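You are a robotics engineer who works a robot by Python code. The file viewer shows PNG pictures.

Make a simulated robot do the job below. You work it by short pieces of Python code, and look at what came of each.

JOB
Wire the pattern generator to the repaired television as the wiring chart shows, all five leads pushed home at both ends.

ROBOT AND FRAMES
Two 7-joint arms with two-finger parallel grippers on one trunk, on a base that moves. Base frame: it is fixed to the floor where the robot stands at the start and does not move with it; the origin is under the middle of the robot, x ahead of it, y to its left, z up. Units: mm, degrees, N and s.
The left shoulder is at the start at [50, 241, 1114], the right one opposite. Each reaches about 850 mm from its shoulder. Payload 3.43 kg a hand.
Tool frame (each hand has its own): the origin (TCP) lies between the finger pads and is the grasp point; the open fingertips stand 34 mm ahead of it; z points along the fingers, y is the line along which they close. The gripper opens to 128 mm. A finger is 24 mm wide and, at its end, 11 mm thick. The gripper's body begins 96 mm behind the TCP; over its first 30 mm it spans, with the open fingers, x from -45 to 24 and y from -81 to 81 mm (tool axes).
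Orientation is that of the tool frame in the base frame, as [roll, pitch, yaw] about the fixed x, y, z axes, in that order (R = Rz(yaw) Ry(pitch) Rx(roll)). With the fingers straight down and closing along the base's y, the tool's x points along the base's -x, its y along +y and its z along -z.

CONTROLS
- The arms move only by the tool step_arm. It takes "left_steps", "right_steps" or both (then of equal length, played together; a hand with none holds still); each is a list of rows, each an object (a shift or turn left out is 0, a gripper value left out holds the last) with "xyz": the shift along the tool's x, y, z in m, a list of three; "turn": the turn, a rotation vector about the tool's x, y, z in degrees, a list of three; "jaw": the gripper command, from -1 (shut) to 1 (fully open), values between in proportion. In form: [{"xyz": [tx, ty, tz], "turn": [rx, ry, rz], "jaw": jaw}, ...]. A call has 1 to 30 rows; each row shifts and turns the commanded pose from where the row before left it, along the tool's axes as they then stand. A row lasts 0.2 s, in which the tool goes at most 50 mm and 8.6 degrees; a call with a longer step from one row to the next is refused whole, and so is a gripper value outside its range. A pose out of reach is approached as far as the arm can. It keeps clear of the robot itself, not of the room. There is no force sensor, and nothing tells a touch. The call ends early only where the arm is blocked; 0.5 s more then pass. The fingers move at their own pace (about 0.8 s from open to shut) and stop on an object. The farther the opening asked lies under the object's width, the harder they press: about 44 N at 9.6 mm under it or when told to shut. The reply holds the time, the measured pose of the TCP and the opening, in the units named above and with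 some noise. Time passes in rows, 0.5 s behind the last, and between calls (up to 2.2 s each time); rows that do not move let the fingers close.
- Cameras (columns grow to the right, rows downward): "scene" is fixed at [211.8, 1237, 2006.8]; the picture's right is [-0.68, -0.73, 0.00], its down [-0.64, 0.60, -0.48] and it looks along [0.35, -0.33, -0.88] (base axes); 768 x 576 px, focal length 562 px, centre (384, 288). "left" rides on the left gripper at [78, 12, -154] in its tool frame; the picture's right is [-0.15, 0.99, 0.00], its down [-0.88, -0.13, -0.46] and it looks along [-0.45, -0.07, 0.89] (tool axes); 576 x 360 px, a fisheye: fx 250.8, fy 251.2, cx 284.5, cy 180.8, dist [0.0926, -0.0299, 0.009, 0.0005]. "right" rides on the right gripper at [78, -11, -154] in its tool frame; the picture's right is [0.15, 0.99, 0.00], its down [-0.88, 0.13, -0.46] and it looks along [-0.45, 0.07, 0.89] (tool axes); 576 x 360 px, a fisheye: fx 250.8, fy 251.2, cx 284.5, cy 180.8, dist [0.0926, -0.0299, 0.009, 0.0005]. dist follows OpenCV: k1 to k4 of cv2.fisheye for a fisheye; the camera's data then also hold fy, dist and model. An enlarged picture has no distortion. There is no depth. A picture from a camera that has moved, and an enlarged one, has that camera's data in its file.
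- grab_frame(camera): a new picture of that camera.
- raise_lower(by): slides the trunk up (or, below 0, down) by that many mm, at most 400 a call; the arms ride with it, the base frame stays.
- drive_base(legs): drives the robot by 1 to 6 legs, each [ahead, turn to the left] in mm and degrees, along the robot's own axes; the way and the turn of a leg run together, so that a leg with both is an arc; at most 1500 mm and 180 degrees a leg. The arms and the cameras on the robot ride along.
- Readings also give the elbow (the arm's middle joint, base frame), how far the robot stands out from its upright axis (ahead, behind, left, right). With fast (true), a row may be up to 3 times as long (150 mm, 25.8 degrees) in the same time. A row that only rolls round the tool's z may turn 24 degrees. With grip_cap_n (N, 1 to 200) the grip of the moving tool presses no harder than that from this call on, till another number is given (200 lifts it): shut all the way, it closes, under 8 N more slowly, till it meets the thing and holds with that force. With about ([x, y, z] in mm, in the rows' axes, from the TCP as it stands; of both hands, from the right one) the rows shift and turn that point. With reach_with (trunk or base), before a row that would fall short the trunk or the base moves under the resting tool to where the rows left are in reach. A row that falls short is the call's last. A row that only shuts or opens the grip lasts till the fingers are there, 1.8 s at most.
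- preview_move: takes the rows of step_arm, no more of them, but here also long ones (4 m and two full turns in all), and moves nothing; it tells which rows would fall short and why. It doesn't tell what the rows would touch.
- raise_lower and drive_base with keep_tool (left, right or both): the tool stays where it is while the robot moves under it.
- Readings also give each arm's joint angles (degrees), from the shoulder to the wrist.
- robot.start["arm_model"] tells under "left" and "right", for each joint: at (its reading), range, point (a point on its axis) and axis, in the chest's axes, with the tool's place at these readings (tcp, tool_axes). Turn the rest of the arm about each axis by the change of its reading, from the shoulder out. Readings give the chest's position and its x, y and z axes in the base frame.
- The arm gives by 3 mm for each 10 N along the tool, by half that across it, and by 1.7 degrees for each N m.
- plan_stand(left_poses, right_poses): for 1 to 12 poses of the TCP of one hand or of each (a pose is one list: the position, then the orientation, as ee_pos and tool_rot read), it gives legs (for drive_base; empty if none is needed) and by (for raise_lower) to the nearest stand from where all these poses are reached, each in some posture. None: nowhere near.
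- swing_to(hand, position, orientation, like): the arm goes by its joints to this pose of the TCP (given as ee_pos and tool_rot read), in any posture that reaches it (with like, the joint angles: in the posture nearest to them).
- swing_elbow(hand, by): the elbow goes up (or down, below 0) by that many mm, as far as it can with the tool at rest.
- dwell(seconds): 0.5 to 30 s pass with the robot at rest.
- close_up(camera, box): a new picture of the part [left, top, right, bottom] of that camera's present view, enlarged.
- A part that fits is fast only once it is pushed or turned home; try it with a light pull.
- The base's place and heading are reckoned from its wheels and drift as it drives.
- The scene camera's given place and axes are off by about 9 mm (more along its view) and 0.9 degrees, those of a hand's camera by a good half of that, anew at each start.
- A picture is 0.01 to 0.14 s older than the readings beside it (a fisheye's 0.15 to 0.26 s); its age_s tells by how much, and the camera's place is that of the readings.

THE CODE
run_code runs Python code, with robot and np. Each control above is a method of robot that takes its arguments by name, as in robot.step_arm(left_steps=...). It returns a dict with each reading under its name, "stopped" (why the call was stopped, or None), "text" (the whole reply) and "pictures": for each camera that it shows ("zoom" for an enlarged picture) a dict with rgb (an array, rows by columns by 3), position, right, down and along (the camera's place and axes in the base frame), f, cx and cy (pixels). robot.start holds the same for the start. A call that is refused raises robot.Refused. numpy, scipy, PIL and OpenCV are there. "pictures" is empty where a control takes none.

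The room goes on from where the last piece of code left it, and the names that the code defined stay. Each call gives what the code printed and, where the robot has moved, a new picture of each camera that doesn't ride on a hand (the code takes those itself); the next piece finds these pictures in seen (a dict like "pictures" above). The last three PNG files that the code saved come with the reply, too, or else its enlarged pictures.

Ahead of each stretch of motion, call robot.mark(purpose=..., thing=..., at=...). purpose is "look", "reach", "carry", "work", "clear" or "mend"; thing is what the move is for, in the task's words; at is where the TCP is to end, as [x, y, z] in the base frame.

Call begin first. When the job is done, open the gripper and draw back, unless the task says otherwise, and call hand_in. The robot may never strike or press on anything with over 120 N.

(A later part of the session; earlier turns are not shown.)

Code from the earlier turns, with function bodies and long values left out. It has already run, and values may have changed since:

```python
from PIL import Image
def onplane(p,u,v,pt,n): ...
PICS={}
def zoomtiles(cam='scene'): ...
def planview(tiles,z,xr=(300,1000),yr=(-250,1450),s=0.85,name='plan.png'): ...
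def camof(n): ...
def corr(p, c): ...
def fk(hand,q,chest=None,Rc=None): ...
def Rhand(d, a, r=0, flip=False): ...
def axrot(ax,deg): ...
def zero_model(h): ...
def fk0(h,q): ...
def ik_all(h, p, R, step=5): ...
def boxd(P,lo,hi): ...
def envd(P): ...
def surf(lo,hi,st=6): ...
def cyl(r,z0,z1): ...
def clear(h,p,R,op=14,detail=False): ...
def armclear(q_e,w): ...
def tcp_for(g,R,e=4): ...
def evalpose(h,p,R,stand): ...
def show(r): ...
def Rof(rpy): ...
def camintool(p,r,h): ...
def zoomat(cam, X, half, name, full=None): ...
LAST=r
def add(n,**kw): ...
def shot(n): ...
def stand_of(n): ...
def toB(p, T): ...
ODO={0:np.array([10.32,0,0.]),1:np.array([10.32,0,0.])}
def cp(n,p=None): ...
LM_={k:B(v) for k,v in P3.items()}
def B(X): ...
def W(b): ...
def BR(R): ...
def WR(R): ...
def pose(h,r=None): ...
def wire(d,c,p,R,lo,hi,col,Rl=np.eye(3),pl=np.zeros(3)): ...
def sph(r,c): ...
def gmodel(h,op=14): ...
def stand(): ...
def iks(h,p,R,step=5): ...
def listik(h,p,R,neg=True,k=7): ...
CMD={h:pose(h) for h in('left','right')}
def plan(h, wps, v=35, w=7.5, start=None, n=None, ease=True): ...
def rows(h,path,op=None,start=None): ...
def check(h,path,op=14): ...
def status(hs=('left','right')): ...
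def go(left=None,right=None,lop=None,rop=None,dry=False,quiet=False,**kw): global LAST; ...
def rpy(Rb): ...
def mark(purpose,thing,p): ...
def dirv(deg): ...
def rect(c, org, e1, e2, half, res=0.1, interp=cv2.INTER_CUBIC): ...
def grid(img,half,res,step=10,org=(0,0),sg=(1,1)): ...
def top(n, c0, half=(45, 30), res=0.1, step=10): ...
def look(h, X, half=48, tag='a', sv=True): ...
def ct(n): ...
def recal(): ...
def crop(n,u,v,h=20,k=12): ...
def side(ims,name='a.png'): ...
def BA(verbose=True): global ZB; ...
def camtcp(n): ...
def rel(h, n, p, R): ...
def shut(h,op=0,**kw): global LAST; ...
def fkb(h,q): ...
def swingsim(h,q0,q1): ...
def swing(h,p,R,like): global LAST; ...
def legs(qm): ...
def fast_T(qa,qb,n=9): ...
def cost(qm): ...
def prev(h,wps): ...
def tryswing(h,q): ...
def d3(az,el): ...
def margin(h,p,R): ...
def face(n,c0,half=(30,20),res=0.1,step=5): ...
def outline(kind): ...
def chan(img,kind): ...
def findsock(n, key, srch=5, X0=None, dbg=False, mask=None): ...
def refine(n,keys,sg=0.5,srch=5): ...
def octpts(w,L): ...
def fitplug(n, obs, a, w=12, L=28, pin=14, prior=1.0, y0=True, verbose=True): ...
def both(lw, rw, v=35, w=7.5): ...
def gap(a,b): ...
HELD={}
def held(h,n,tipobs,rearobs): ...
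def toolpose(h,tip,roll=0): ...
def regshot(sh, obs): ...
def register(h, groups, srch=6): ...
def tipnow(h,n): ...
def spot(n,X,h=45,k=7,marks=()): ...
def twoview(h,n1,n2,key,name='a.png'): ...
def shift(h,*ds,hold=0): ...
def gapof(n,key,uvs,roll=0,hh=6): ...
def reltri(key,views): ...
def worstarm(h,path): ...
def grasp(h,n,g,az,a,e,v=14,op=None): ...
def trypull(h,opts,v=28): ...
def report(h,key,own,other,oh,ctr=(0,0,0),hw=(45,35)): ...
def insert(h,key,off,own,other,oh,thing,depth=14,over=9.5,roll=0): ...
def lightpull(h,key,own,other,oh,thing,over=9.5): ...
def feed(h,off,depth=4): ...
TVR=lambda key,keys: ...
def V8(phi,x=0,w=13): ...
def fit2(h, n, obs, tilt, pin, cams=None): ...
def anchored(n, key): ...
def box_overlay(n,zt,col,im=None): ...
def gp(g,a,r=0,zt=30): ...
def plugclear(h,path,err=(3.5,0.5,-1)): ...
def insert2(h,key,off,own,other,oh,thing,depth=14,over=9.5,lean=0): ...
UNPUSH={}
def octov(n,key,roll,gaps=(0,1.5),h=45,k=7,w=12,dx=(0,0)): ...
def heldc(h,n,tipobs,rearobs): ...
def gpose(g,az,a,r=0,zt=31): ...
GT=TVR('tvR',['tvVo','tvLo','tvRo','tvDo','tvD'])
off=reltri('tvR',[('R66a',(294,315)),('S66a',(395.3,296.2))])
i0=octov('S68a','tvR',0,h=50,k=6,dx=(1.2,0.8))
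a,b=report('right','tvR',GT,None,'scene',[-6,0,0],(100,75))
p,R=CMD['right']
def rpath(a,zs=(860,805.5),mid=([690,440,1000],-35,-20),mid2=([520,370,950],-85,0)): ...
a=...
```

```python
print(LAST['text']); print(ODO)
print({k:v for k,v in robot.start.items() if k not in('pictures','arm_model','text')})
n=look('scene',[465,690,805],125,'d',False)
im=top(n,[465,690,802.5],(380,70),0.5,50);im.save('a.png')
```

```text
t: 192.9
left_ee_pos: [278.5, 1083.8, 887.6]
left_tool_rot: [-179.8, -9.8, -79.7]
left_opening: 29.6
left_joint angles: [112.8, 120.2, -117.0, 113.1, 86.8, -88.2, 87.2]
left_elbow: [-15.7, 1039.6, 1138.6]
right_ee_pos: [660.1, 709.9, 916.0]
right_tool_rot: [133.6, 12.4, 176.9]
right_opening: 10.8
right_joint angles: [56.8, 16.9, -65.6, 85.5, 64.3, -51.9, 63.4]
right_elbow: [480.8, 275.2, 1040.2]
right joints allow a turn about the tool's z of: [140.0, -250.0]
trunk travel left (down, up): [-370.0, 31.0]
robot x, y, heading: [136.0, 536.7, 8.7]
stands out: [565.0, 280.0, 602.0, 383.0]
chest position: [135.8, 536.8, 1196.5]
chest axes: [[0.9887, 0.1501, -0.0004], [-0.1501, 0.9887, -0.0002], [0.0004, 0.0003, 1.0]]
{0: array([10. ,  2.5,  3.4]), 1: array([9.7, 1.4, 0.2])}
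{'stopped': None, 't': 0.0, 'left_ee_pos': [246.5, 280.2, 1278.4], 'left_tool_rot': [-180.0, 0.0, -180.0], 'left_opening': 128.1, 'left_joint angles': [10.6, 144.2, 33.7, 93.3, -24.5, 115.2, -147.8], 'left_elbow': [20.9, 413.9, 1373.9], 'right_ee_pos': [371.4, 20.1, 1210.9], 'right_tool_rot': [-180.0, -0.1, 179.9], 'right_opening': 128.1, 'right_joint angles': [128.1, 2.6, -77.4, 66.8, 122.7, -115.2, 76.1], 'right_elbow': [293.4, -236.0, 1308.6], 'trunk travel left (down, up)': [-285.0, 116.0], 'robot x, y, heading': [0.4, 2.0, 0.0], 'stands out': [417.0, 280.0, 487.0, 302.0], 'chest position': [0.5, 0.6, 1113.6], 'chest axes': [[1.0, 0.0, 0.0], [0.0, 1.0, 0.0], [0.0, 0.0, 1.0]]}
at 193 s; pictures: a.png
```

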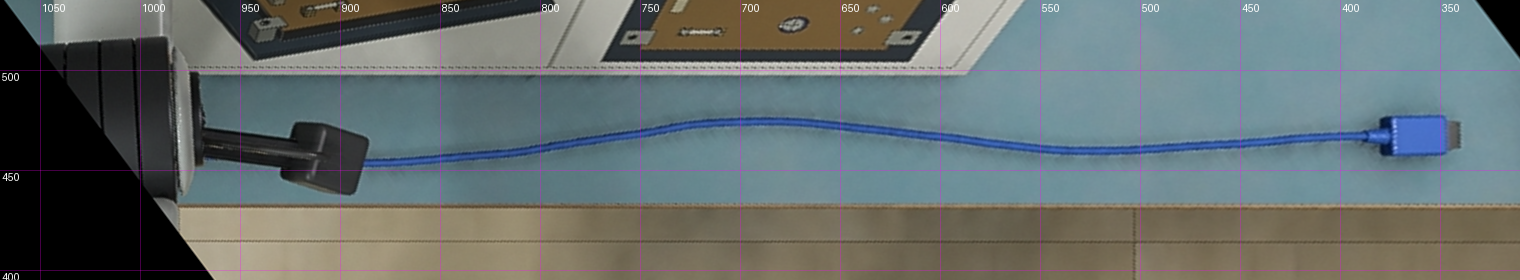

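```python
def gpose(g,az,a,r=0,zt=31,flip=False):
    R=Rhand(dirv(az),a,r,flip);return (np.array(g,float)-zt*R[:,2],R)
def F(g,az,a,r=0): return gpose(g,az,a,r,31,True)
p,R=CMD['right']
app=[(p-50*R[:,2]+[-2,0,0],R),gpose([700,460,990],20,10,-25),gpose([600,390,980],60,-8,-8),F([490,369,900],-89,18),F([467,369,860],-89,18),F([467,369,805.5],-89,18)]
car=[F([478,374,900],-89,18),F([545,375,1030],-89,18,-15),F([625,375,1125],-89,18,-25),F([715,375,1130],-89,18,-30),F([722,390,960],-85,18,-10),F([750,500,950],-30,18),F([768,560,900],0,18),F([782,560.3,893.7],0,18)]
prev('right',app+car)
for P in app+car:
    print(np.round(P[0]),clear('right',*P,28)[:2]);listik('right',*P,k=3)
```

```text
every row is in reach
[753. 556. 951.] [(26.1, 'finger', 'tvbox'), (34.5, 'body', 'tvbox')]
    [ 117.    7. -146.   95. -109.   -9.  -59.] elb [ 553.  230. 1324.] arm 90
    [ 82.  28. -95.  95.  80. -34.  76.] elb [ 549.  131. 1155.] arm 90
    [ 46.  16. -46.  95.  57. -69.  59.] elb [496. 191. 995.] arm 70
    [ 30. -13. -14.  95.  31. -92.  34.] elb [439. 334. 944.] arm 36
[ 699.  446. 1018.] [(79.6, 'body', 'panel'), (82.2, 'finger', 'tvbox')]
    [ 132.   20. -143.   98.  160.  -40.    8.] elb [ 501.  167. 1381.] arm 137
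    [ 108.   35. -108.   98.  119.  -58.   35.] elb [ 522.   97. 1273.] arm 137
    [ 77.  34. -66.  98.  93. -83.  43.] elb [ 531.  102. 1143.] arm 137
    [  55.   17.  -33.   98.   70. -110.   39.] elb [ 525.  180. 1038.] arm 113
[ 606.  392. 1010.] [(117.3, 'finger', 'pcb'), (120.3, 'body', 'panel')]
    [ 140.    7. -145.  104.  152.  -60.  -17.] elb [ 482.  233. 1423.] arm 172
    [ 126.   21. -126.  104.  129.  -72.    0.] elb [ 515.  163. 1361.] arm 172
    [ 107.   29. -102.  104.  113.  -89.   11.] elb [ 539.  126. 1273.] arm 172
    [  85.   28.  -75.  104.   98. -109.   16.] elb [ 550.  129. 1175.] arm 172
[490. 379. 929.] [(58.5, 'finger', 'pcb'), (156.9, 'body', 'card')]
    [ 151.  -20. -143.  131.  145.  -31.  -18.] elb [ 427.  379. 1439.] arm 181
    [ 133.   -0. -133.  131.  113.  -53.    8.] elb [ 509.  275. 1396.] arm 181
    [ 110.   15. -116.  131.   98.  -79.   17.] elb [ 558.  194. 1294.] arm 181
    [  83.   22.  -93.  131.   86. -107.   18.] elb [ 561.  160. 1159.] arm 181
[467. 379. 889.] [(53.9, 'finger', 'pcb'), (138.5, 'body', 'pcb')]
    [ 140.  -20. -141.  133.  122.  -30.    8.] elb [ 471.  378. 1405.] arm 181
    [ 121.   -0. -132.  133.  100.  -56.   22.] elb [ 544.  275. 1344.] arm 181
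    [  98.   15. -115.  133.   88.  -84.   24.] elb [ 572.  196. 1231.] arm 181
    [  71.   22.  -93.  133.   76. -111.   20.] elb [ 548.  163. 1097.] arm 172
[467. 379. 835.] [(53.9, 'finger', 'pcb'), (100.2, 'body', 'pcb')]
    [ 126.  -23. -146.  128.  104.  -30.   23.] elb [ 510.  390. 1350.] arm 160
    [ 110.   -2. -136.  128.   88.  -57.   28.] elb [ 568.  283. 1286.] arm 160
    [  89.   15. -119.  128.   77.  -84.   24.] elb [ 574.  198. 1179.] arm 160
    [  62.   23.  -97.  128.   63. -110.   15.] elb [ 527.  157. 1056.] arm 131
[478. 384. 929.] [(63.6, 'finger', 'pcb'), (157.1, 'body', 'card')]
    [ 152.  -21. -140.  132.  145.  -31.  -15.] elb [ 424.  382. 1440.] arm 187
    [ 132.   -1. -131.  132.  113.  -53.   11.] elb [ 509.  281. 1396.] arm 187
    [ 110.   14. -115.  132.   98.  -79.   19.] elb [ 561.  203. 1291.] arm 187
    [  82.   21.  -93.  132.   87. -107.   21.] elb [ 564.  169. 1156.] arm 187
[ 537.  384. 1058.] [(158.8, 'finger', 'pcb'), (186.4, 'body', 'card')]
    [ 169.   -5. -135.  130.  141.  -48.  -15.] elb [ 344.  302. 1496.] arm 254
    [ 152.    9. -123.  130.  121.  -65.    3.] elb [ 427.  227. 1463.] arm 254
    [ 131.   19. -106.  130.  109.  -86.   12.] elb [ 501.  178. 1388.] arm 254
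    [ 107.   21.  -87.  130.  100. -109.   18.] elb [ 552.  165. 1285.] arm 254
[ 612.  384. 1152.] [(176.2, 'finger', 'tvbox'), (180.5, 'finger', 'panel')]
    [ 169.    4. -134.  118.  132.  -61.  -18.] elb [ 345.  254. 1498.] arm 291
    [ 155.   15. -121.  118.  118.  -76.   -8.] elb [ 406.  200. 1469.] arm 291
    [ 139.   21. -106.  118.  107.  -92.   -1.] elb [ 467.  166. 1417.] arm 291
    [ 121.   23.  -88.  118.   98. -109.    3.] elb [ 519.  155. 1348.] arm 291
[ 700.  384. 1156.] [(93.3, 'finger', 'panel'), (114.3, 'finger', 'tvbox')]
    [ 165.   -5. -146.  106.  133.  -53.  -26.] elb [ 370.  300. 1489.] arm 252
    [ 151.   10. -130.  106.  112.  -70.  -13.] elb [ 430.  224. 1461.] arm 252
    [ 134.   19. -109.  106.   96.  -89.   -8.] elb [ 490.  175. 1398.] arm 252
    [ 113.   22.  -86.  106.   81. -109.   -9.] elb [ 540.  161. 1313.] arm 252
[716. 399. 989.] [(30.2, 'body', 'tvbox'), (53.1, 'body', 'panel')]
    [ 134.   -5. -145.   93.  127.  -56.  -30.] elb [ 506.  300. 1397.] arm 138
    [ 121.    8. -127.   93.  106.  -73.  -21.] elb [ 542.  234. 1347.] arm 138
    [ 105.   16. -106.   93.   88.  -91.  -19.] elb [ 565.  193. 1270.] arm 138
    [  87.   17.  -83.   93.   71. -109.  -22.] elb [ 572.  186. 1181.] arm 138
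[742. 505. 979.] [(26.5, 'body', 'tvbox'), (27.4, 'finger', 'tvbox')]
    [ 130.  -17. -144.   80.  135.  -51.  -87.] elb [ 508.  361. 1373.] arm 102
    [ 114.   -2. -120.   80.  102.  -71.  -75.] elb [ 559.  288. 1312.] arm 102
    [ 93.   4. -92.  80.  75. -93. -75.] elb [ 582.  257. 1210.] arm 102
    [  71.   -1.  -64.   80.   46. -113.  -87.] elb [ 568.  280. 1105.] arm 101
[758. 560. 929.] [(14.0, 'body', 'card'), (20.3, 'finger', 'tvbox')]
    [ 121.  -20. -145.   74.  132.  -41. -113.] elb [ 527.  376. 1332.] arm 53
    [  98.   -2. -109.   74.   85.  -69. -102.] elb [ 579.  290. 1232.] arm 53
    [  69.   -3.  -69.   74.   46.  -97. -114.] elb [ 562.  293. 1091.] arm 52
    [  46.  -22.  -33.   74.   -1. -109. -143.] elb [ 489.  384. 1010.] arm 39
[772. 560. 923.] [(6.3, 'finger', 'tvbox'), (15.2, 'cam', 'panel')]
    [ 119.  -20. -146.   70.  133.  -42. -116.] elb [ 533.  378. 1319.] arm 53
    [  96.   -3. -109.   70.   85.  -69. -105.] elb [ 579.  296. 1224.] arm 53
    [  69.   -4.  -69.   70.   45.  -95. -117.] elb [ 562.  299. 1092.] arm 52
    [  47.  -22.  -31.   70.   -1. -106. -144.] elb [ 493.  386. 1016.] arm 37
at 193 s; pictures: scene
```

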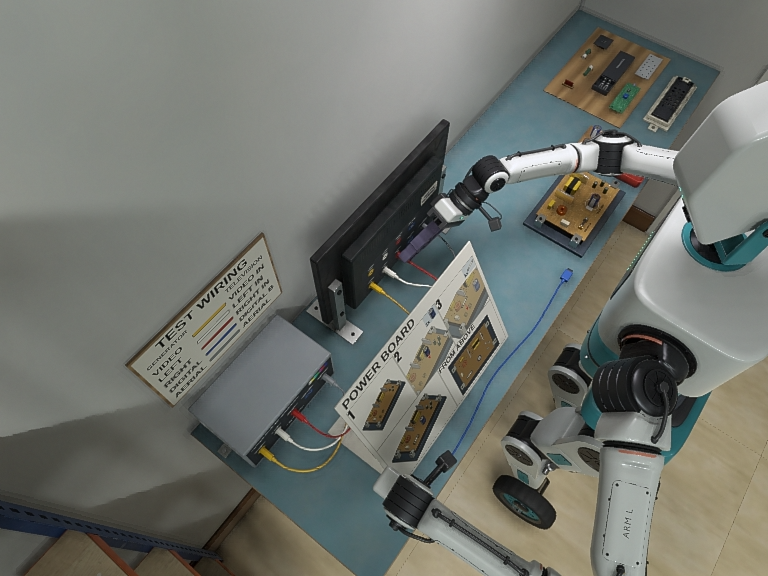

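```python
nL=look('left',[456.6,1025,805],30,'a',False)
side([Image.fromarray(PICS[nL]['rgb']),Image.fromarray(PICS[nL[:-1]]['rgb'])],'a.png');print(nL)
side([top(nL,[456,1028,811],(32,24),0.1,5),top('S65b',[456,1028,811],(32,24),0.1,5)],'b.png')
side([top('S65c',[466,365,811],(32,24),0.1,5),top('S65c',[466,365,800.1],(32,24),0.1,5)],'c.png')
```

```text
L69a
at 193 s; pictures: a.png, b.png, c.png
```

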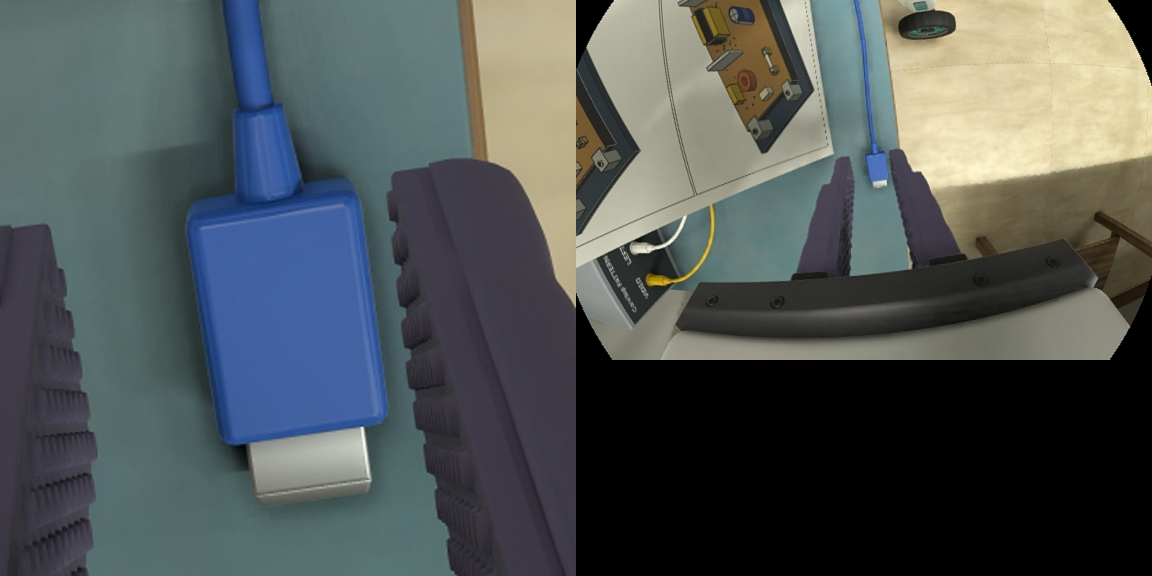

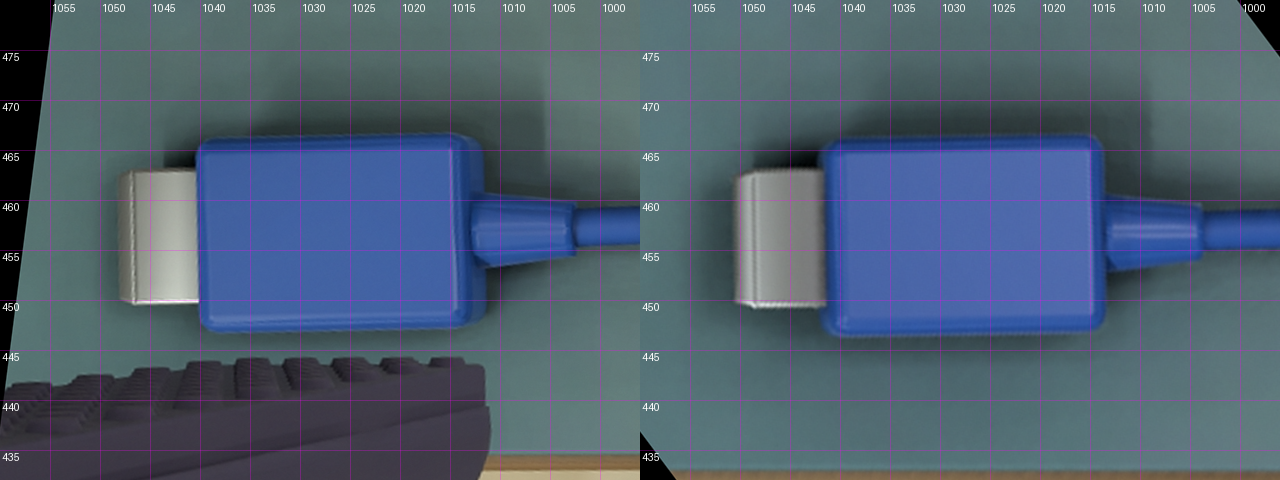

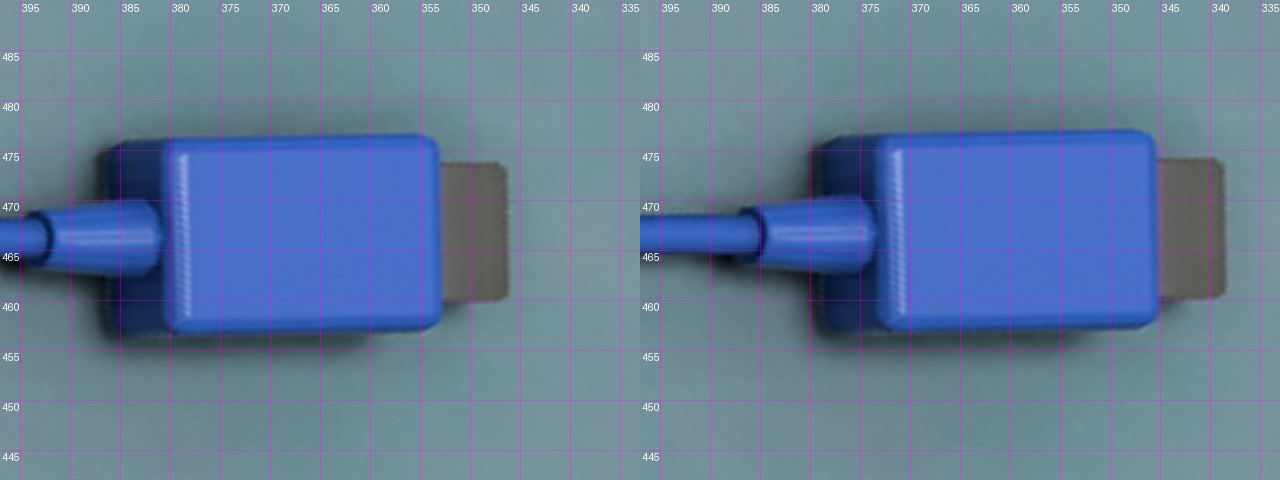

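```python
p,R=CMD['right'];HR=F([466.5,370.8,860],-88.6,17)
Rw=[(p-50*R[:,2]+[-1,0,0],R),gpose([705,460,990],20,10,-25),gpose([600,392,980],60,-8,-8),F([488,372,905],-88.6,17),HR]
pr=plan('right',Rw,v=40,w=8);print(len(pr),[clear('right',*x,32)[0] for x in pr])
t=robot.preview_move(right_steps=rows('right',pr))['text'];print(t)
if t.startswith('every') and check('right',pr,32)[0][0]>8:
    mark('clear','red lead, television plug',Rw[0][0]);shut('right',27)
    mark('reach','blue lead, right plug',HR[0])
    go(right=pr+[pr[-1]],rop=32)
    nR=look('right',[466.5,362,805],30,'a',False);nL=look('left',[456.6,1025,805],30,'a',False);print(nR,nL)
    side([Image.fromarray(PICS[nR]['rgb']),Image.fromarray(PICS[nR[:-1]]['rgb'])],'a.png')
    side([top(nL,[456,1028,810.5],(32,24),0.1,5),top(nR,[466,365,810.5],(32,24),0.1,5)],'b.png')
```

```text
19 [(15.3, 'finger', 'tvbox'), (24.7, 'finger', 'tvbox'), (36.1, 'body', 'tvbox'), (43.1, 'body', 'tvbox'), (60.2, 'body', 'tvbox'), (74.4, 'body', 'panel'), (81.5, 'body', 'panel'), (90.5, 'body', 'panel'), (98.9, 'body', 'tvbox'), (102.9, 'body', 'panel'), (106.8, 'body', 'panel'), (114.8, 'body', 'panel'), (110.1, 'finger', 'pcb'), (97.4, 'finger', 'pcb'), (84.2, 'finger', 'pcb'), (72.5, 'finger', 'pcb'), (61.6, 'finger', 'pcb'), (56.3, 'finger', 'pcb'), (55.8, 'finger', 'pcb')]
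every row is in reach
right at [771.2 588.1 917. ] cmd err [ 1.4 -2.1 -0.2] [-0.1 -0.2 -0.2] open 26.8 q [ 57.  17. -66.  86.  64. -52.  63.] elbow [ 524.  186. 1038.] arm 57
t 193.7 chest [ 225.3  506.1 1196.6]
{"right joints allow a turn about the tool's z of": [150.0, -190.0]}
right at [467.  379.3 890.2] cmd err [ 0.7 -0.5  0.6] [-0.4 -0.  -0.1] open 31.5 q [  86.   19. -107.  133.   82.  -95.   23.] elbow [ 564.  173. 1174.] arm 183
t 197.9 chest [ 226.5  505.1 1201.3]
R70a L70a
at 198 s; pictures: scene, a.png, b.png
```

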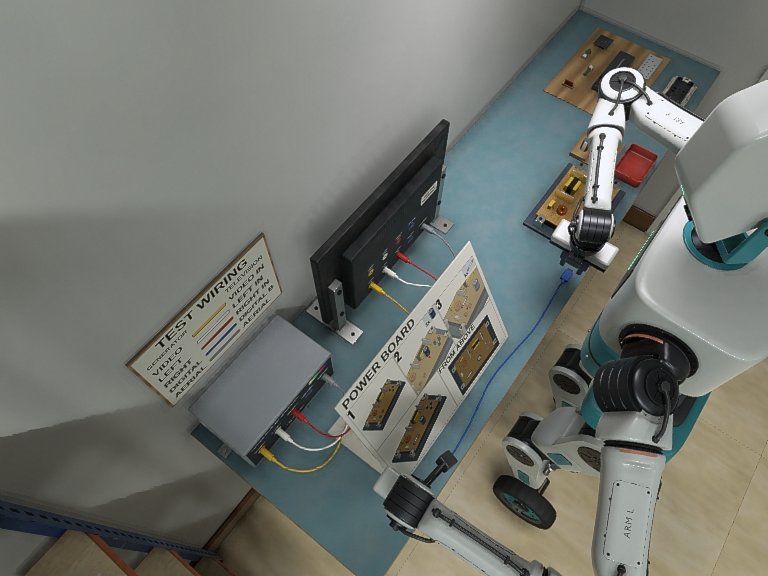

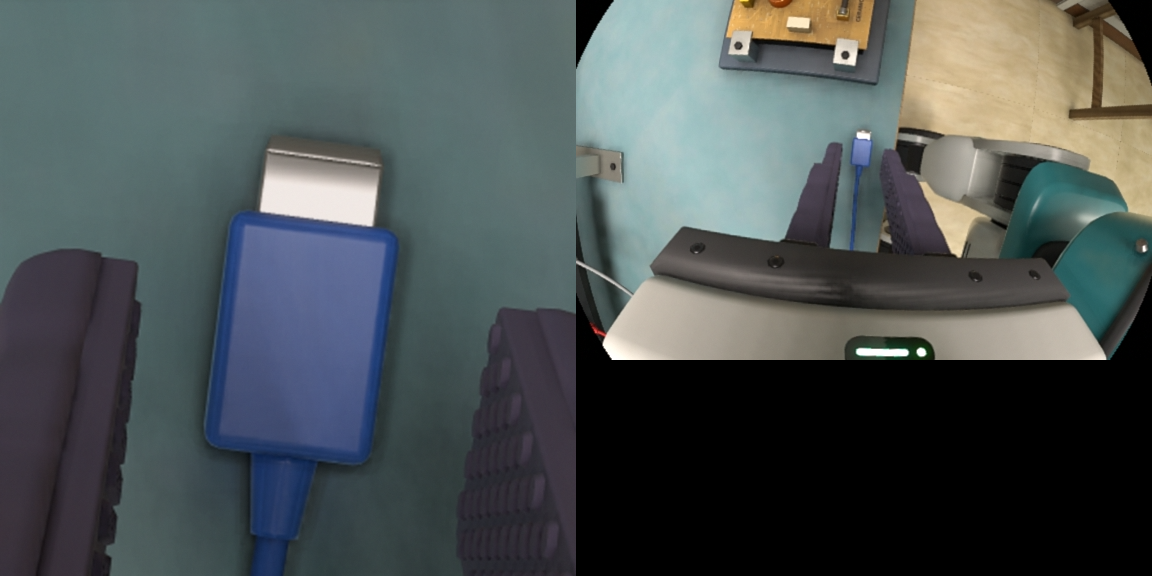

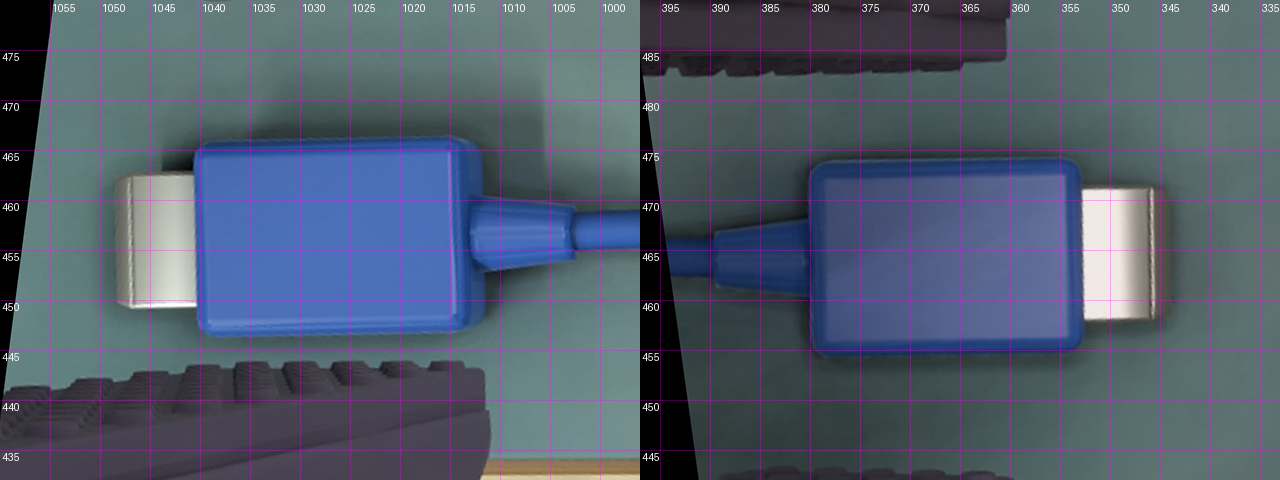

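```python
PL=gpose([457.0,1014.7,805.3],91.3,-10,0,31.7);PR=gpose([464.3,371.3,805.3],-89.2,17,0,32.7,True)
tl=rel('left','L70a',*PL);tr=rel('right','R70a',*PR);print(tl[0],PL[0],tr[0],PR[0])
tl[0][2]=PL[0][2]+1.4;tr[0][2]=PR[0][2]
print(clear('left',*PL,30),clear('right',*PR,32))
mark('reach','blue lead, both plugs',PR[0])
go(left=plan('left',[tl],n=5),right=plan('right',[tr],n=5))
nR=look('right',[466.5,362,805],40,'a',False);nL=look('left',[456.6,1025,805],40,'a',False);print(nR,nL)
side([Image.fromarray(PICS[nL]['rgb']),Image.fromarray(PICS[nR]['rgb'])],'a.png')
side([top(nL,[456,1028,810.5],(32,24),0.1,5),top(nR,[466,365,810.5],(32,24),0.1,5)],'b.png');print(camtcp(nL)[0],camtcp(nR)[0])
```

```text
[ 452.6 1019.7  840. ] [ 456.9 1020.2  836.5] [464.2 380.5 836.6] [464.2 380.9 836.6]
[(15.2, 'finger', 'card'), (33.7, 'body', 'card'), (80.0, 'finger', 'gus2')] [(56.7, 'finger', 'pcb'), (101.6, 'body', 'pcb'), (132.4, 'cam', 'pcb')]
{"left joints allow a turn about the tool's z of": [250.0, -100.0], "right joints allow a turn about the tool's z of": [160.0, -200.0]}
left at [ 456.4 1020.1  837.2] cmd err [ 3.8  0.4 -0.7] [ 0.1 -0.4 -0.4] open 29.6 q [ 113.  119. -127.  110.   84.  -79.   86.] elbow [ 164. 1027. 1132.] arm 131
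right at [465.6 380.6 836.7] cmd err [1.4 0.1 0.1] [-0.  -0.1 -0.3] open 31.5 q [  81.   19. -114.  129.   73.  -91.   23.] elbow [ 564.  179. 1147.] arm 164
t 199.4 chest [ 226.1  506.3 1198.7]
R71a L71a
[ 456.2 1019.7  834.8] [463.9 379.6 836.5]
at 199 s; pictures: scene, a.png, b.png
```

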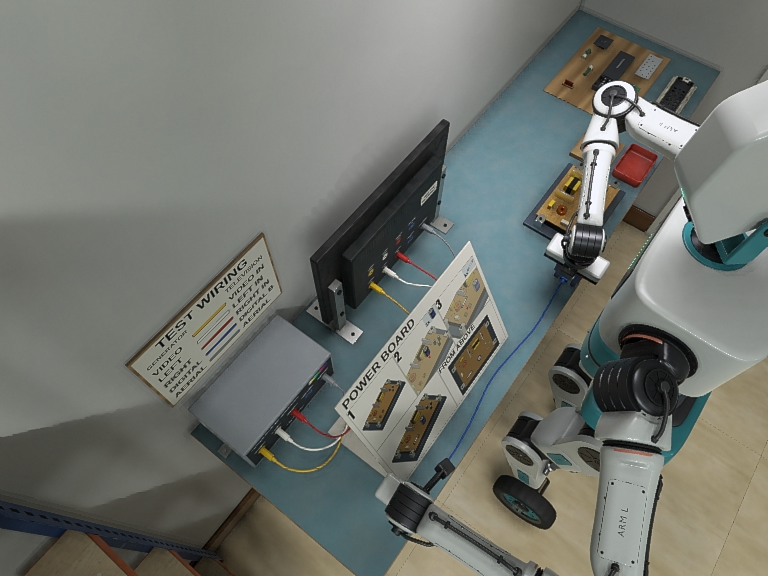

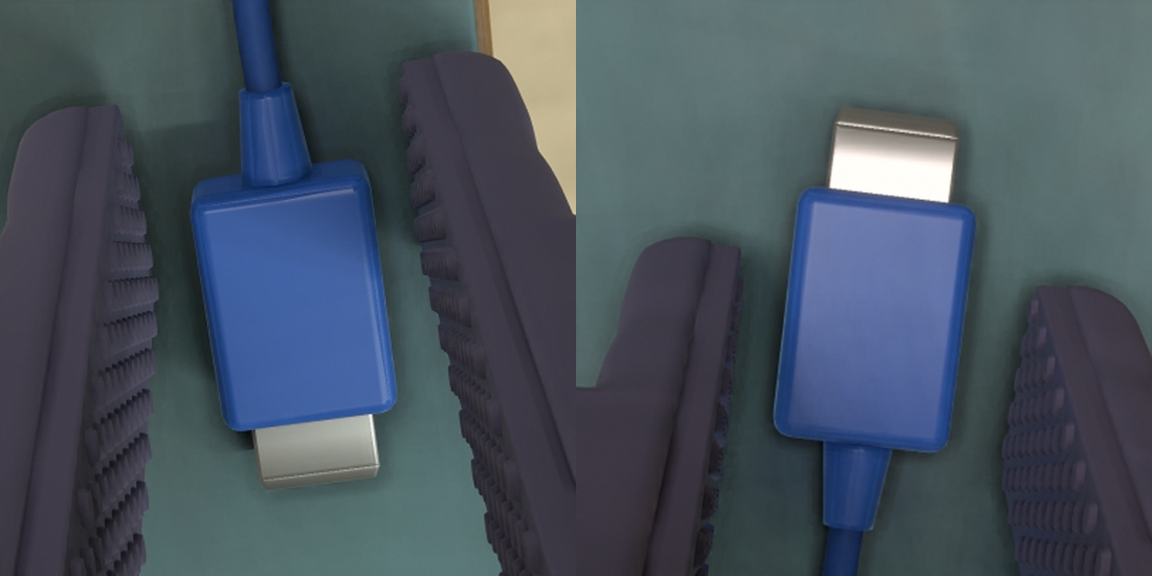

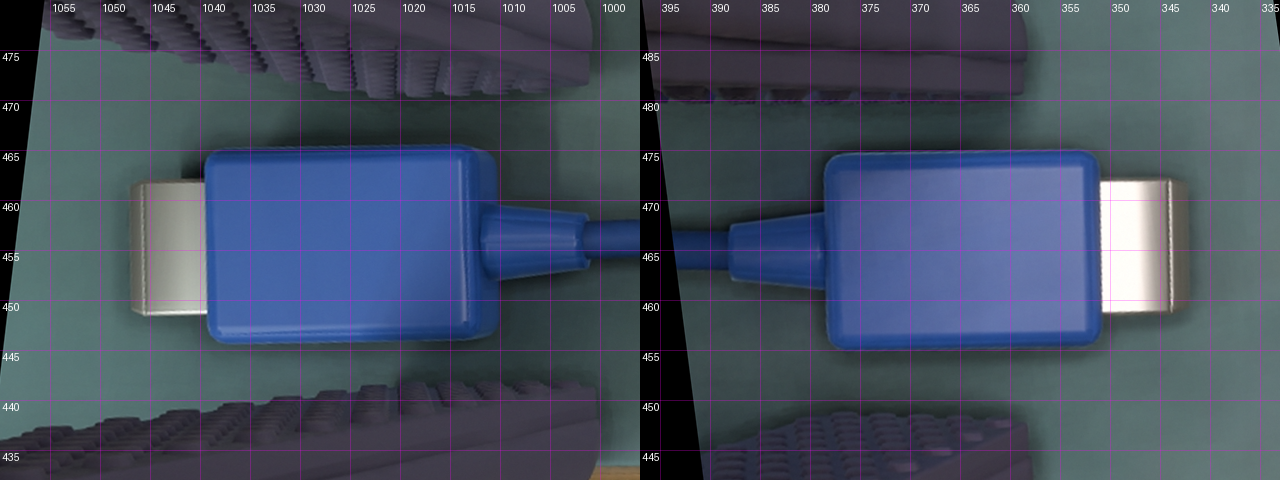

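```python
def GLp(g,az=91.3,a=-10,r=0): return gpose(np.array(g,float)+[-3.5,0,1.4],az,a,r,31.7)
def GRp(g,az=-89.2,a=17,r=0): return gpose(g,az,a,r,32.7,True)
Lw1=[GLp([461,1011.5,880]),GLp([512,1011,1015],90,-10,12),GLp([595,1011,1125],90,-10,22)]
Rw1=[GRp([468,375,880]),GRp([522,375.5,1015],-90,17,-12),GRp([605,375.5,1125],-90,17,-22)]
Lw2=[GLp([715,1015,1135],90,-10,22),GLp([718,1036,985],88,-10,8),GLp([715,1015,955],45,-10,12),GLp([712,995,945],0,-10,20)]
Rw2=[GRp([715,379.5,1135],-90,17,-22),GRp([716,403,985],-88,17,-8),GRp([742,490,950],-42,17,-4),GRp([762,558,912],0,17,0)]
a1,b1=both(Lw1,Rw1,v=36);sv=dict(CMD);CMD['left']=a1[-1];CMD['right']=b1[-1];a2,b2=both(Lw2,Rw2,v=36,w=8);CMD.update(sv)
print(len(a1),len(a2),gap([CMD['left']]+a1+a2,[CMD['right']]+b1+b2))
print([clear('left',p+[3.5,0,-1.4],R,19)[0] for p,R in a1+a2]);print([clear('right',*x,19)[0] for x in b1+b2])
print(worstarm('left',a1+a2));print(worstarm('right',b1+b2))
print(robot.preview_move(left_steps=rows('left',Lw1+Lw2),right_steps=rows('right',Rw1+Rw2))['text'])
print(robot.preview_move(left_steps=rows('left',(a1+a2)[:30]),right_steps=rows('right',(b1+b2)[:30]))['text'])
```

```text
12 21 [643. 641. 639. 637. 636. 636. 636. 635. 635. 635. 635. 635. 635. 635. 635. 635. 635. 635. 634. 634. 631. 621. 605. 587. 569. 550. 533. 517. 501.
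 487. 472. 459. 448. 441.]
[(27.7, 'finger', 'card'), (38.9, 'finger', 'card'), (51.1, 'finger', 'card'), (59.1, 'finger', 'card'), (64.7, 'finger', 'card'), (70.4, 'finger', 'card'), (74.4, 'finger', 'card'), (74.2, 'finger', 'card'), (71.0, 'finger', 'card'), (67.5, 'finger', 'card'), (68.3, 'finger', 'card'), (74.2, 'finger', 'card'), (68.9, 'finger', 'card'), (61.6, 'finger', 'card'), (58.2, 'finger', 'card'), (64.0, 'finger', 'card'), (55.1, 'finger', 'card'), (42.4, 'finger', 'card'), (35.9, 'finger', 'card'), (36.5, 'finger', 'card'), (39.6, 'finger', 'card'), (42.3, 'finger', 'card'), (44.8, 'finger', 'card'), (47.8, 'finger', 'card'), (49.6, 'body', 'card'), (46.4, 'finger', 'gen'), (44.6, 'finger', 'gen'), (44.3, 'finger', 'gen'), (44.6, 'finger', 'gen'), (45.3, 'finger', 'gen'), (44.3, 'finger', 'gen'), (42.1, 'finger', 'gen'), (41.0, 'finger', 'gen')]
[(57.4, 'finger', 'pcb'), (58.6, 'finger', 'pcb'), (60.0, 'finger', 'pcb'), (70.4, 'finger', 'pcb'), (89.8, 'finger', 'pcb'), (114.5, 'finger', 'pcb'), (141.2, 'finger', 'pcb'), (167.3, 'finger', 'pcb'), (192.9, 'finger', 'pcb'), (207.8, 'finger', 'card'), (202.4, 'finger', 'tvbox'), (196.9, 'finger', 'tvbox'), (183.0, 'finger', 'tvbox'), (163.0, 'finger', 'tvbox'), (135.0, 'finger', 'panel'), (108.4, 'finger', 'panel'), (95.6, 'finger', 'panel'), (84.2, 'finger', 'tvbox'), (78.6, 'finger', 'tvbox'), (59.5, 'body', 'panel'), (49.0, 'body', 'tvbox'), (42.9, 'body', 'tvbox'), (41.0, 'body', 'tvbox'), (36.9, 'body', 'tvbox'), (31.9, 'body', 'tvbox'), (28.3, 'body', 'tvbox'), (27.2, 'body', 'tvbox'), (29.3, 'body', 'tvbox'), (26.3, 'body', 'card'), (20.9, 'body', 'card'), (17.0, 'body', 'card'), (14.4, 'body', 'card'), (13.8, 'body', 'card')]
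[(30, 141), (38, 163), (68, 198), (114, 236), (161, 263), (175, 269), (176, 257), (166, 221), (138, 194), (92, 170), (59, 153), (61, 142), (56, 134), (52, 128), (56, 124), (53, 118), (52, 112)]
[(126, 170), (186, 186), (215, 215), (248, 248), (276, 276), (299, 299), (289, 289), (261, 261), (235, 235), (197, 197), (151, 151), (135, 135), (118, 118), (102, 102), (84, 87), (59, 74), (50, 66)]
every row is in reach
every row is in reach
at 199 s; pictures: scene
```

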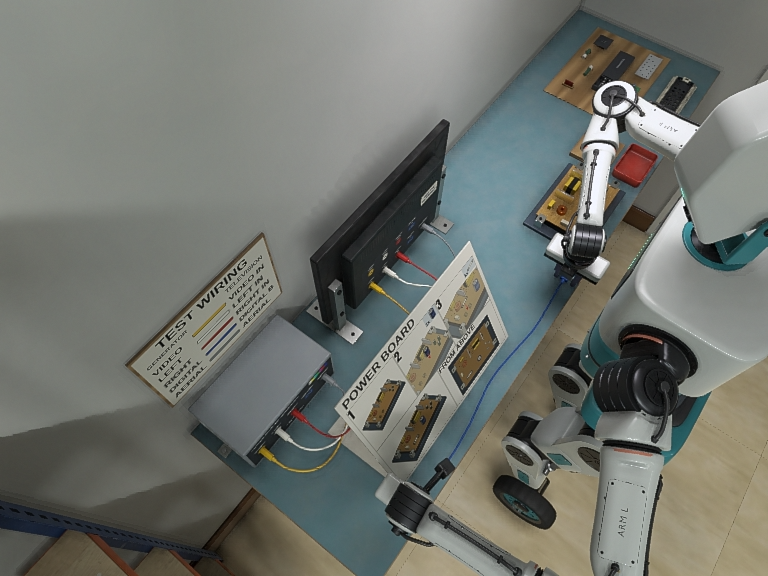

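```python
LAST=robot.step_arm(left_steps=[{'jaw':-1.0}],right_steps=[{'jaw':-1.0}],grip_cap_n=200);status()
nR=look('right',[466.5,362,805],40,'a',False);nL=look('left',[456.6,1025,805],40,'a',False);print(nR,nL);NG=(nL,nR)
side([Image.fromarray(PICS[nL]['rgb']),Image.fromarray(PICS[nR]['rgb'])],'a.png')
if 16<LAST['left_opening']<21 and 16<LAST['right_opening']<21:
    mark('carry','blue lead, over the card',Rw1[-1][0])
    go(left=a1,right=b1)
    nR=look('right',CMD['right'][0]+CMD['right'][1]@[8,0,33],40,'a',False);nL=look('left',CMD['left'][0]+CMD['left'][1]@[-12,0,30],40,'a',False);print(nR,nL)
    side([Image.fromarray(PICS[nL]['rgb']),Image.fromarray(PICS[nR]['rgb'])],'b.png')
    side([Image.fromarray(PICS[nL[:-1]]['rgb']),Image.fromarray(PICS[nR[:-1]]['rgb'])],'c.png')
```

```text
left at [ 456.5 1020.3  837.1] cmd err [ 3.9  0.6 -0.8] [-0.1 -0.  -0.4] open 18.8 q [ 113.  119. -127.  110.   84.  -79.   86.] elbow [ 165. 1027. 1135.] arm 130
right at [465.6 380.6 836.8] cmd err [1.4 0.1 0.2] [-0.  -0.1 -0.3] open 18.7 q [  81.   19. -114.  129.   73.  -91.   23.] elbow [ 564.  179. 1147.] arm 164
t 200.1 chest [ 226.   506.4 1198.7]
R72a L72a
{"left joints allow a turn about the tool's z of": [260.0, -70.0], "right joints allow a turn about the tool's z of": [190.0, -170.0]}
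left at [ 580.9 1015.5 1154.2] cmd err [ 1.1 -1.  -1.1] [ 0.2 -0.1 -0.3] open 18.8 q [ 120.  100.  -83.  102.  102. -105.   96.] elbow [ 257. 1055. 1184.] arm 268
right at [ 591.8  384.7 1154.7] cmd err [-1.5 -0.3  0.7] [-0.4  0.  -0.1] open 18.7 q [ 132.   23.  -96.  118.  107. -100.    2.] elbow [ 489.  160. 1392.] arm 300
t 203.1 chest [ 225.8  506.4 1198.8]
R73a L73a
at 203 s; pictures: scene, a.png, b.png, c.png
```

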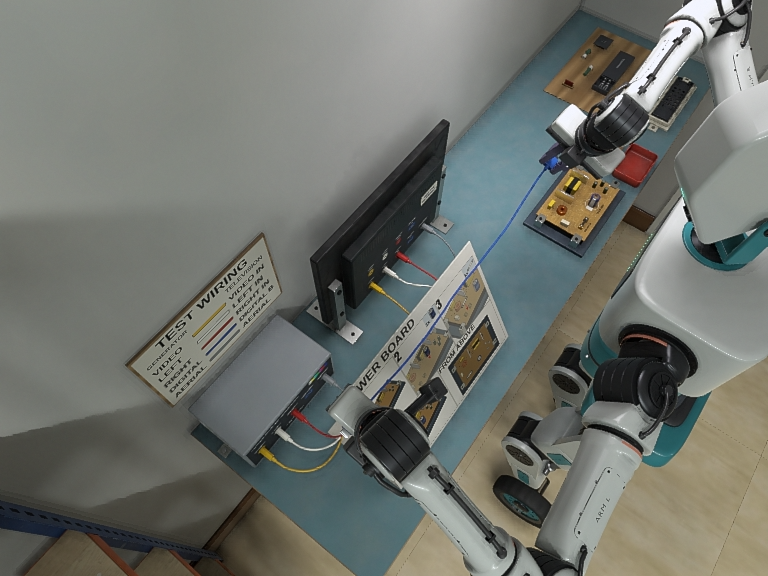

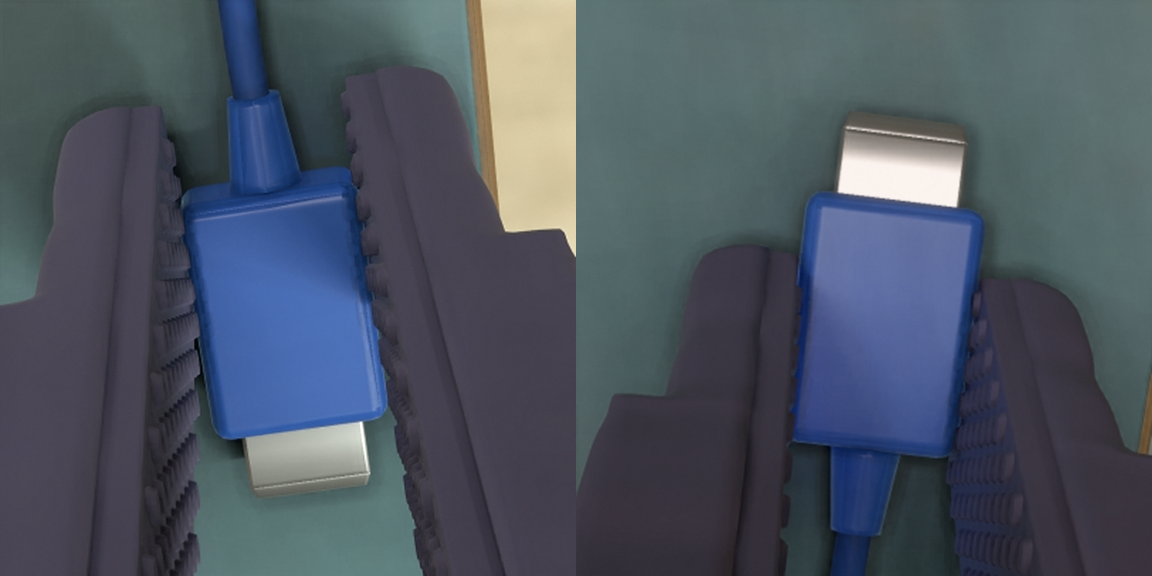

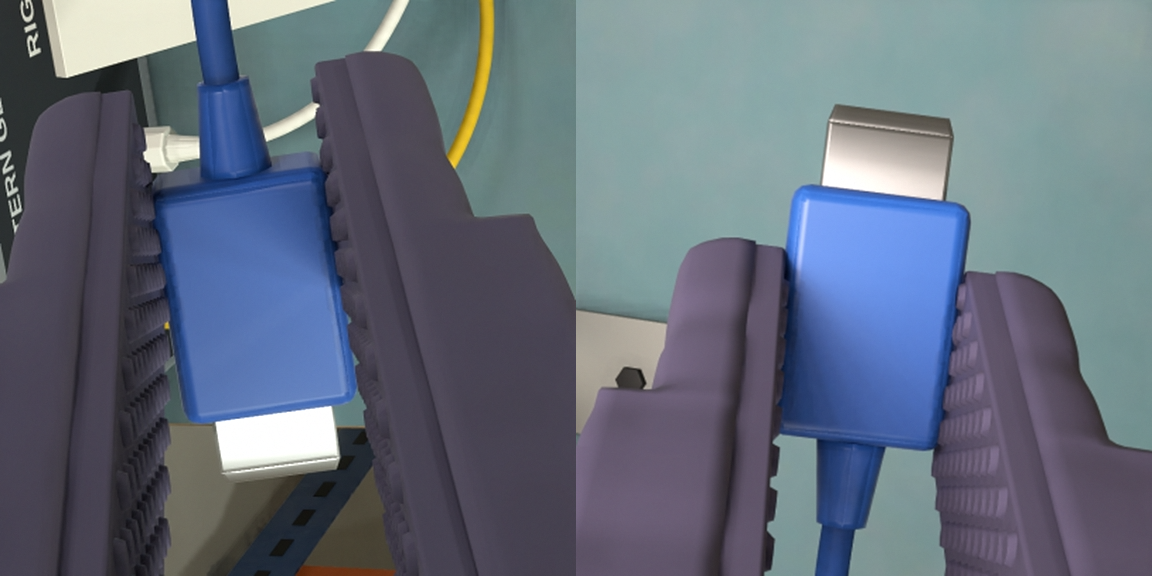

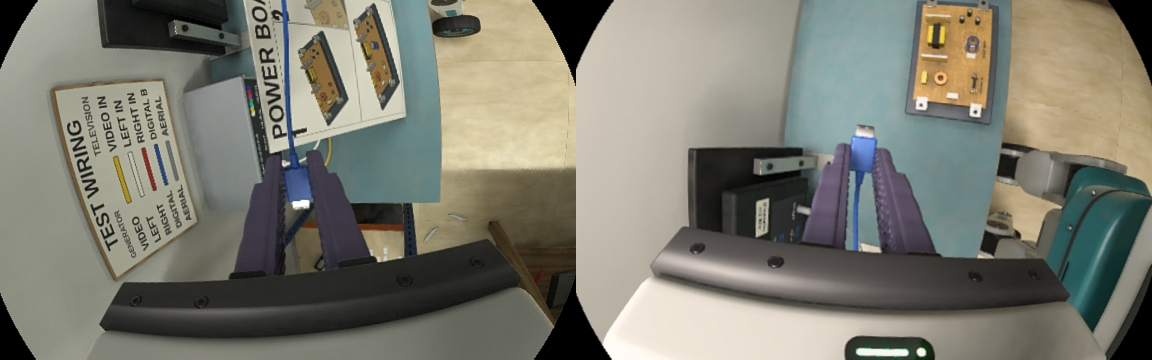

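```python
n=look('scene',[600,700,1100],110,'a',False);im=PICS[n]['rgb'].astype(int)
m=(im[...,2]-im[...,0]>70)&(im[...,2]-im[...,1]>45)
vs,us=np.nonzero(m);c=cp(n)
P=np.array([onplane(c,u,v,[600,0,0],[1,0,0]) for u,v in zip(us[::7],vs[::7])])
for l0 in range(400,1000,60):
    k=(np.abs(P[:,1]-l0)<6)&(P[:,2]>1000)
    if k.sum(): print(l0,np.round(np.percentile(P[k,2],[10,50,90])))
Image.fromarray(PICS[n]['rgb']).save('a.png')
```

```text
460 [1140. 1146. 1156.]
520 [1097. 1110. 1122.]
580 [1088. 1094. 1104.]
640 [1089. 1095. 1097.]
700 [1096. 1101. 1105.]
760 [1073. 1079. 1087.]
820 [1060. 1064. 1070.]
880 [1069. 1071. 1076.]
940 [1091. 1094. 1098.]
at 203 s; pictures: a.png
```

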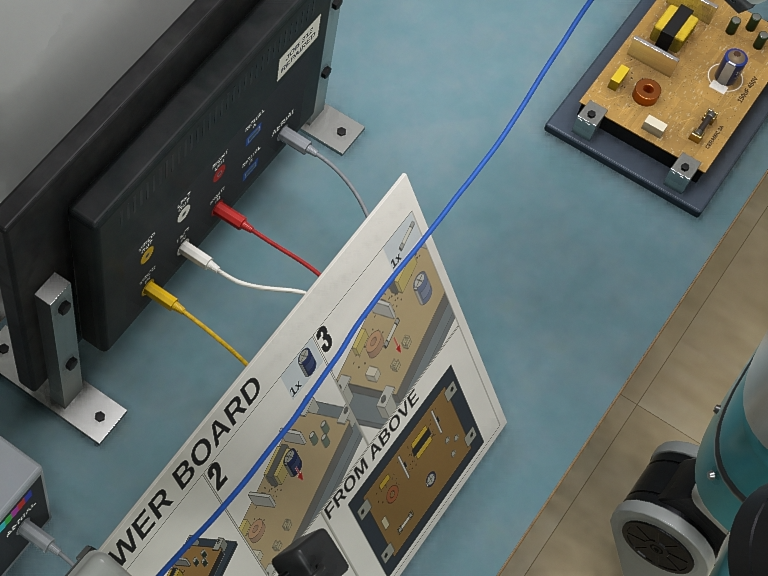

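```python
tvD=LM_['tvD']
Lw2=[GLp([635,1012,1158],90,-10,24),GLp([712,1015,1150],90,-10,24),GLp([718,1036,985],88,-10,8),GLp([715,1015,955],45,-10,12),GLp([712,998,948],4,-10,19),GLp([712,996,945],0,-10,20)]
Rw2=[GRp([640,376,1158],-90,17,-24),GRp([712,379,1150],-90,17,-24),GRp([716,403,985],-88,17,-8),GRp([742,490,950],-42,17,-4),GRp([763,556,922],-3,17,0),GRp(tvD+[-35,0,0],0,17,0)]
a2,b2=both(Lw2,Rw2,v=36,w=8);print(len(a2),gap(a2,b2))
print(min(clear('left',p+[3.5,0,-1.4],R,19)[0] for p,R in a2),min(clear('right',*x,19)[0] for x in b2))
HELD['right']=(np.array([27.3*np.cos(np.radians(17)),0,32.7+27.3*np.sin(np.radians(17))]),np.array([np.cos(np.radians(17)),0,np.sin(np.radians(17))]))
HELD['left']=(np.array([-34.2*np.cos(np.radians(10)),0,31.2-34.2*np.sin(np.radians(10))]),np.array([-np.cos(np.radians(10)),0,-np.sin(np.radians(10))]))
print([round(float(envd(p+R@HELD['right'][0])['tvbox'][0])) for p,R in b2]);print(b2[-1][0]+b2[-1][1]@HELD['right'][0]-tvD)
t=robot.preview_move(left_steps=rows('left',a2),right_steps=rows('right',b2))['text'];print(t)
if t.startswith('every') and len(a2)<=28:
    mark('carry','blue lead, right plug to the television DIGITAL B',b2[-1][0])
    go(left=a2+[a2[-1]]*2,right=b2+[b2[-1]]*2)
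    nR=look('right',tvD+[-15,0,0],40,'a',False);nL=look('left',tvD+[-10,0,0],20,'a',False);nS=look('scene',tvD+[-10,0,0],24,'a',False);print(nR,nL,nS)
    side([Image.fromarray(PICS[k]['rgb']) for k in(nR,nL,nS)],'a.png')
    side([Image.fromarray(PICS[nL[:-1]]['rgb']),Image.fromarray(PICS[nR[:-1]]['rgb'])],'b.png')
```

```text
22 [636. 636. 636. 636. 635. 635. 634. 633. 629. 617. 599. 581. 563. 545. 527. 511. 496. 481. 466. 453. 445. 442.]
(35.1, 'finger', 'card') (14.7, 'body', 'card')
[223, 211, 191, 169, 147, 132, 125, 120, 114, 101, 85, 70, 56, 46, 39, 32, 26, 21, 16, 12, 9, 8]
[-7.7  0.   0. ]
every row is in reach
{"left joints allow a turn about the tool's z of": [150.0, -190.0], "right joints allow a turn about the tool's z of": [280.0, -70.0]}
left at [ 716.2 1006.3  973.7] cmd err [ 2.2 -0.4 -2. ] [ 0.1  0.1 -0.1] open 18.8 q [  91.   56.  -95.   41.  110. -103.  -15.] elbow [ 476.  992. 1203.] arm 90
right at [756.5 559.6 926.2] cmd err [ 0.5 -0.7  1.2] [-0.4 -0.   0.1] open 18.7 q [  97.   -2. -108.   73.   85.  -70. -103.] elbow [ 580.  290. 1227.] arm 51
t 208.6 chest [ 225.4  506.6 1198.3]
R74a L74a S74a
at 209 s; pictures: scene, a.png, b.png
```

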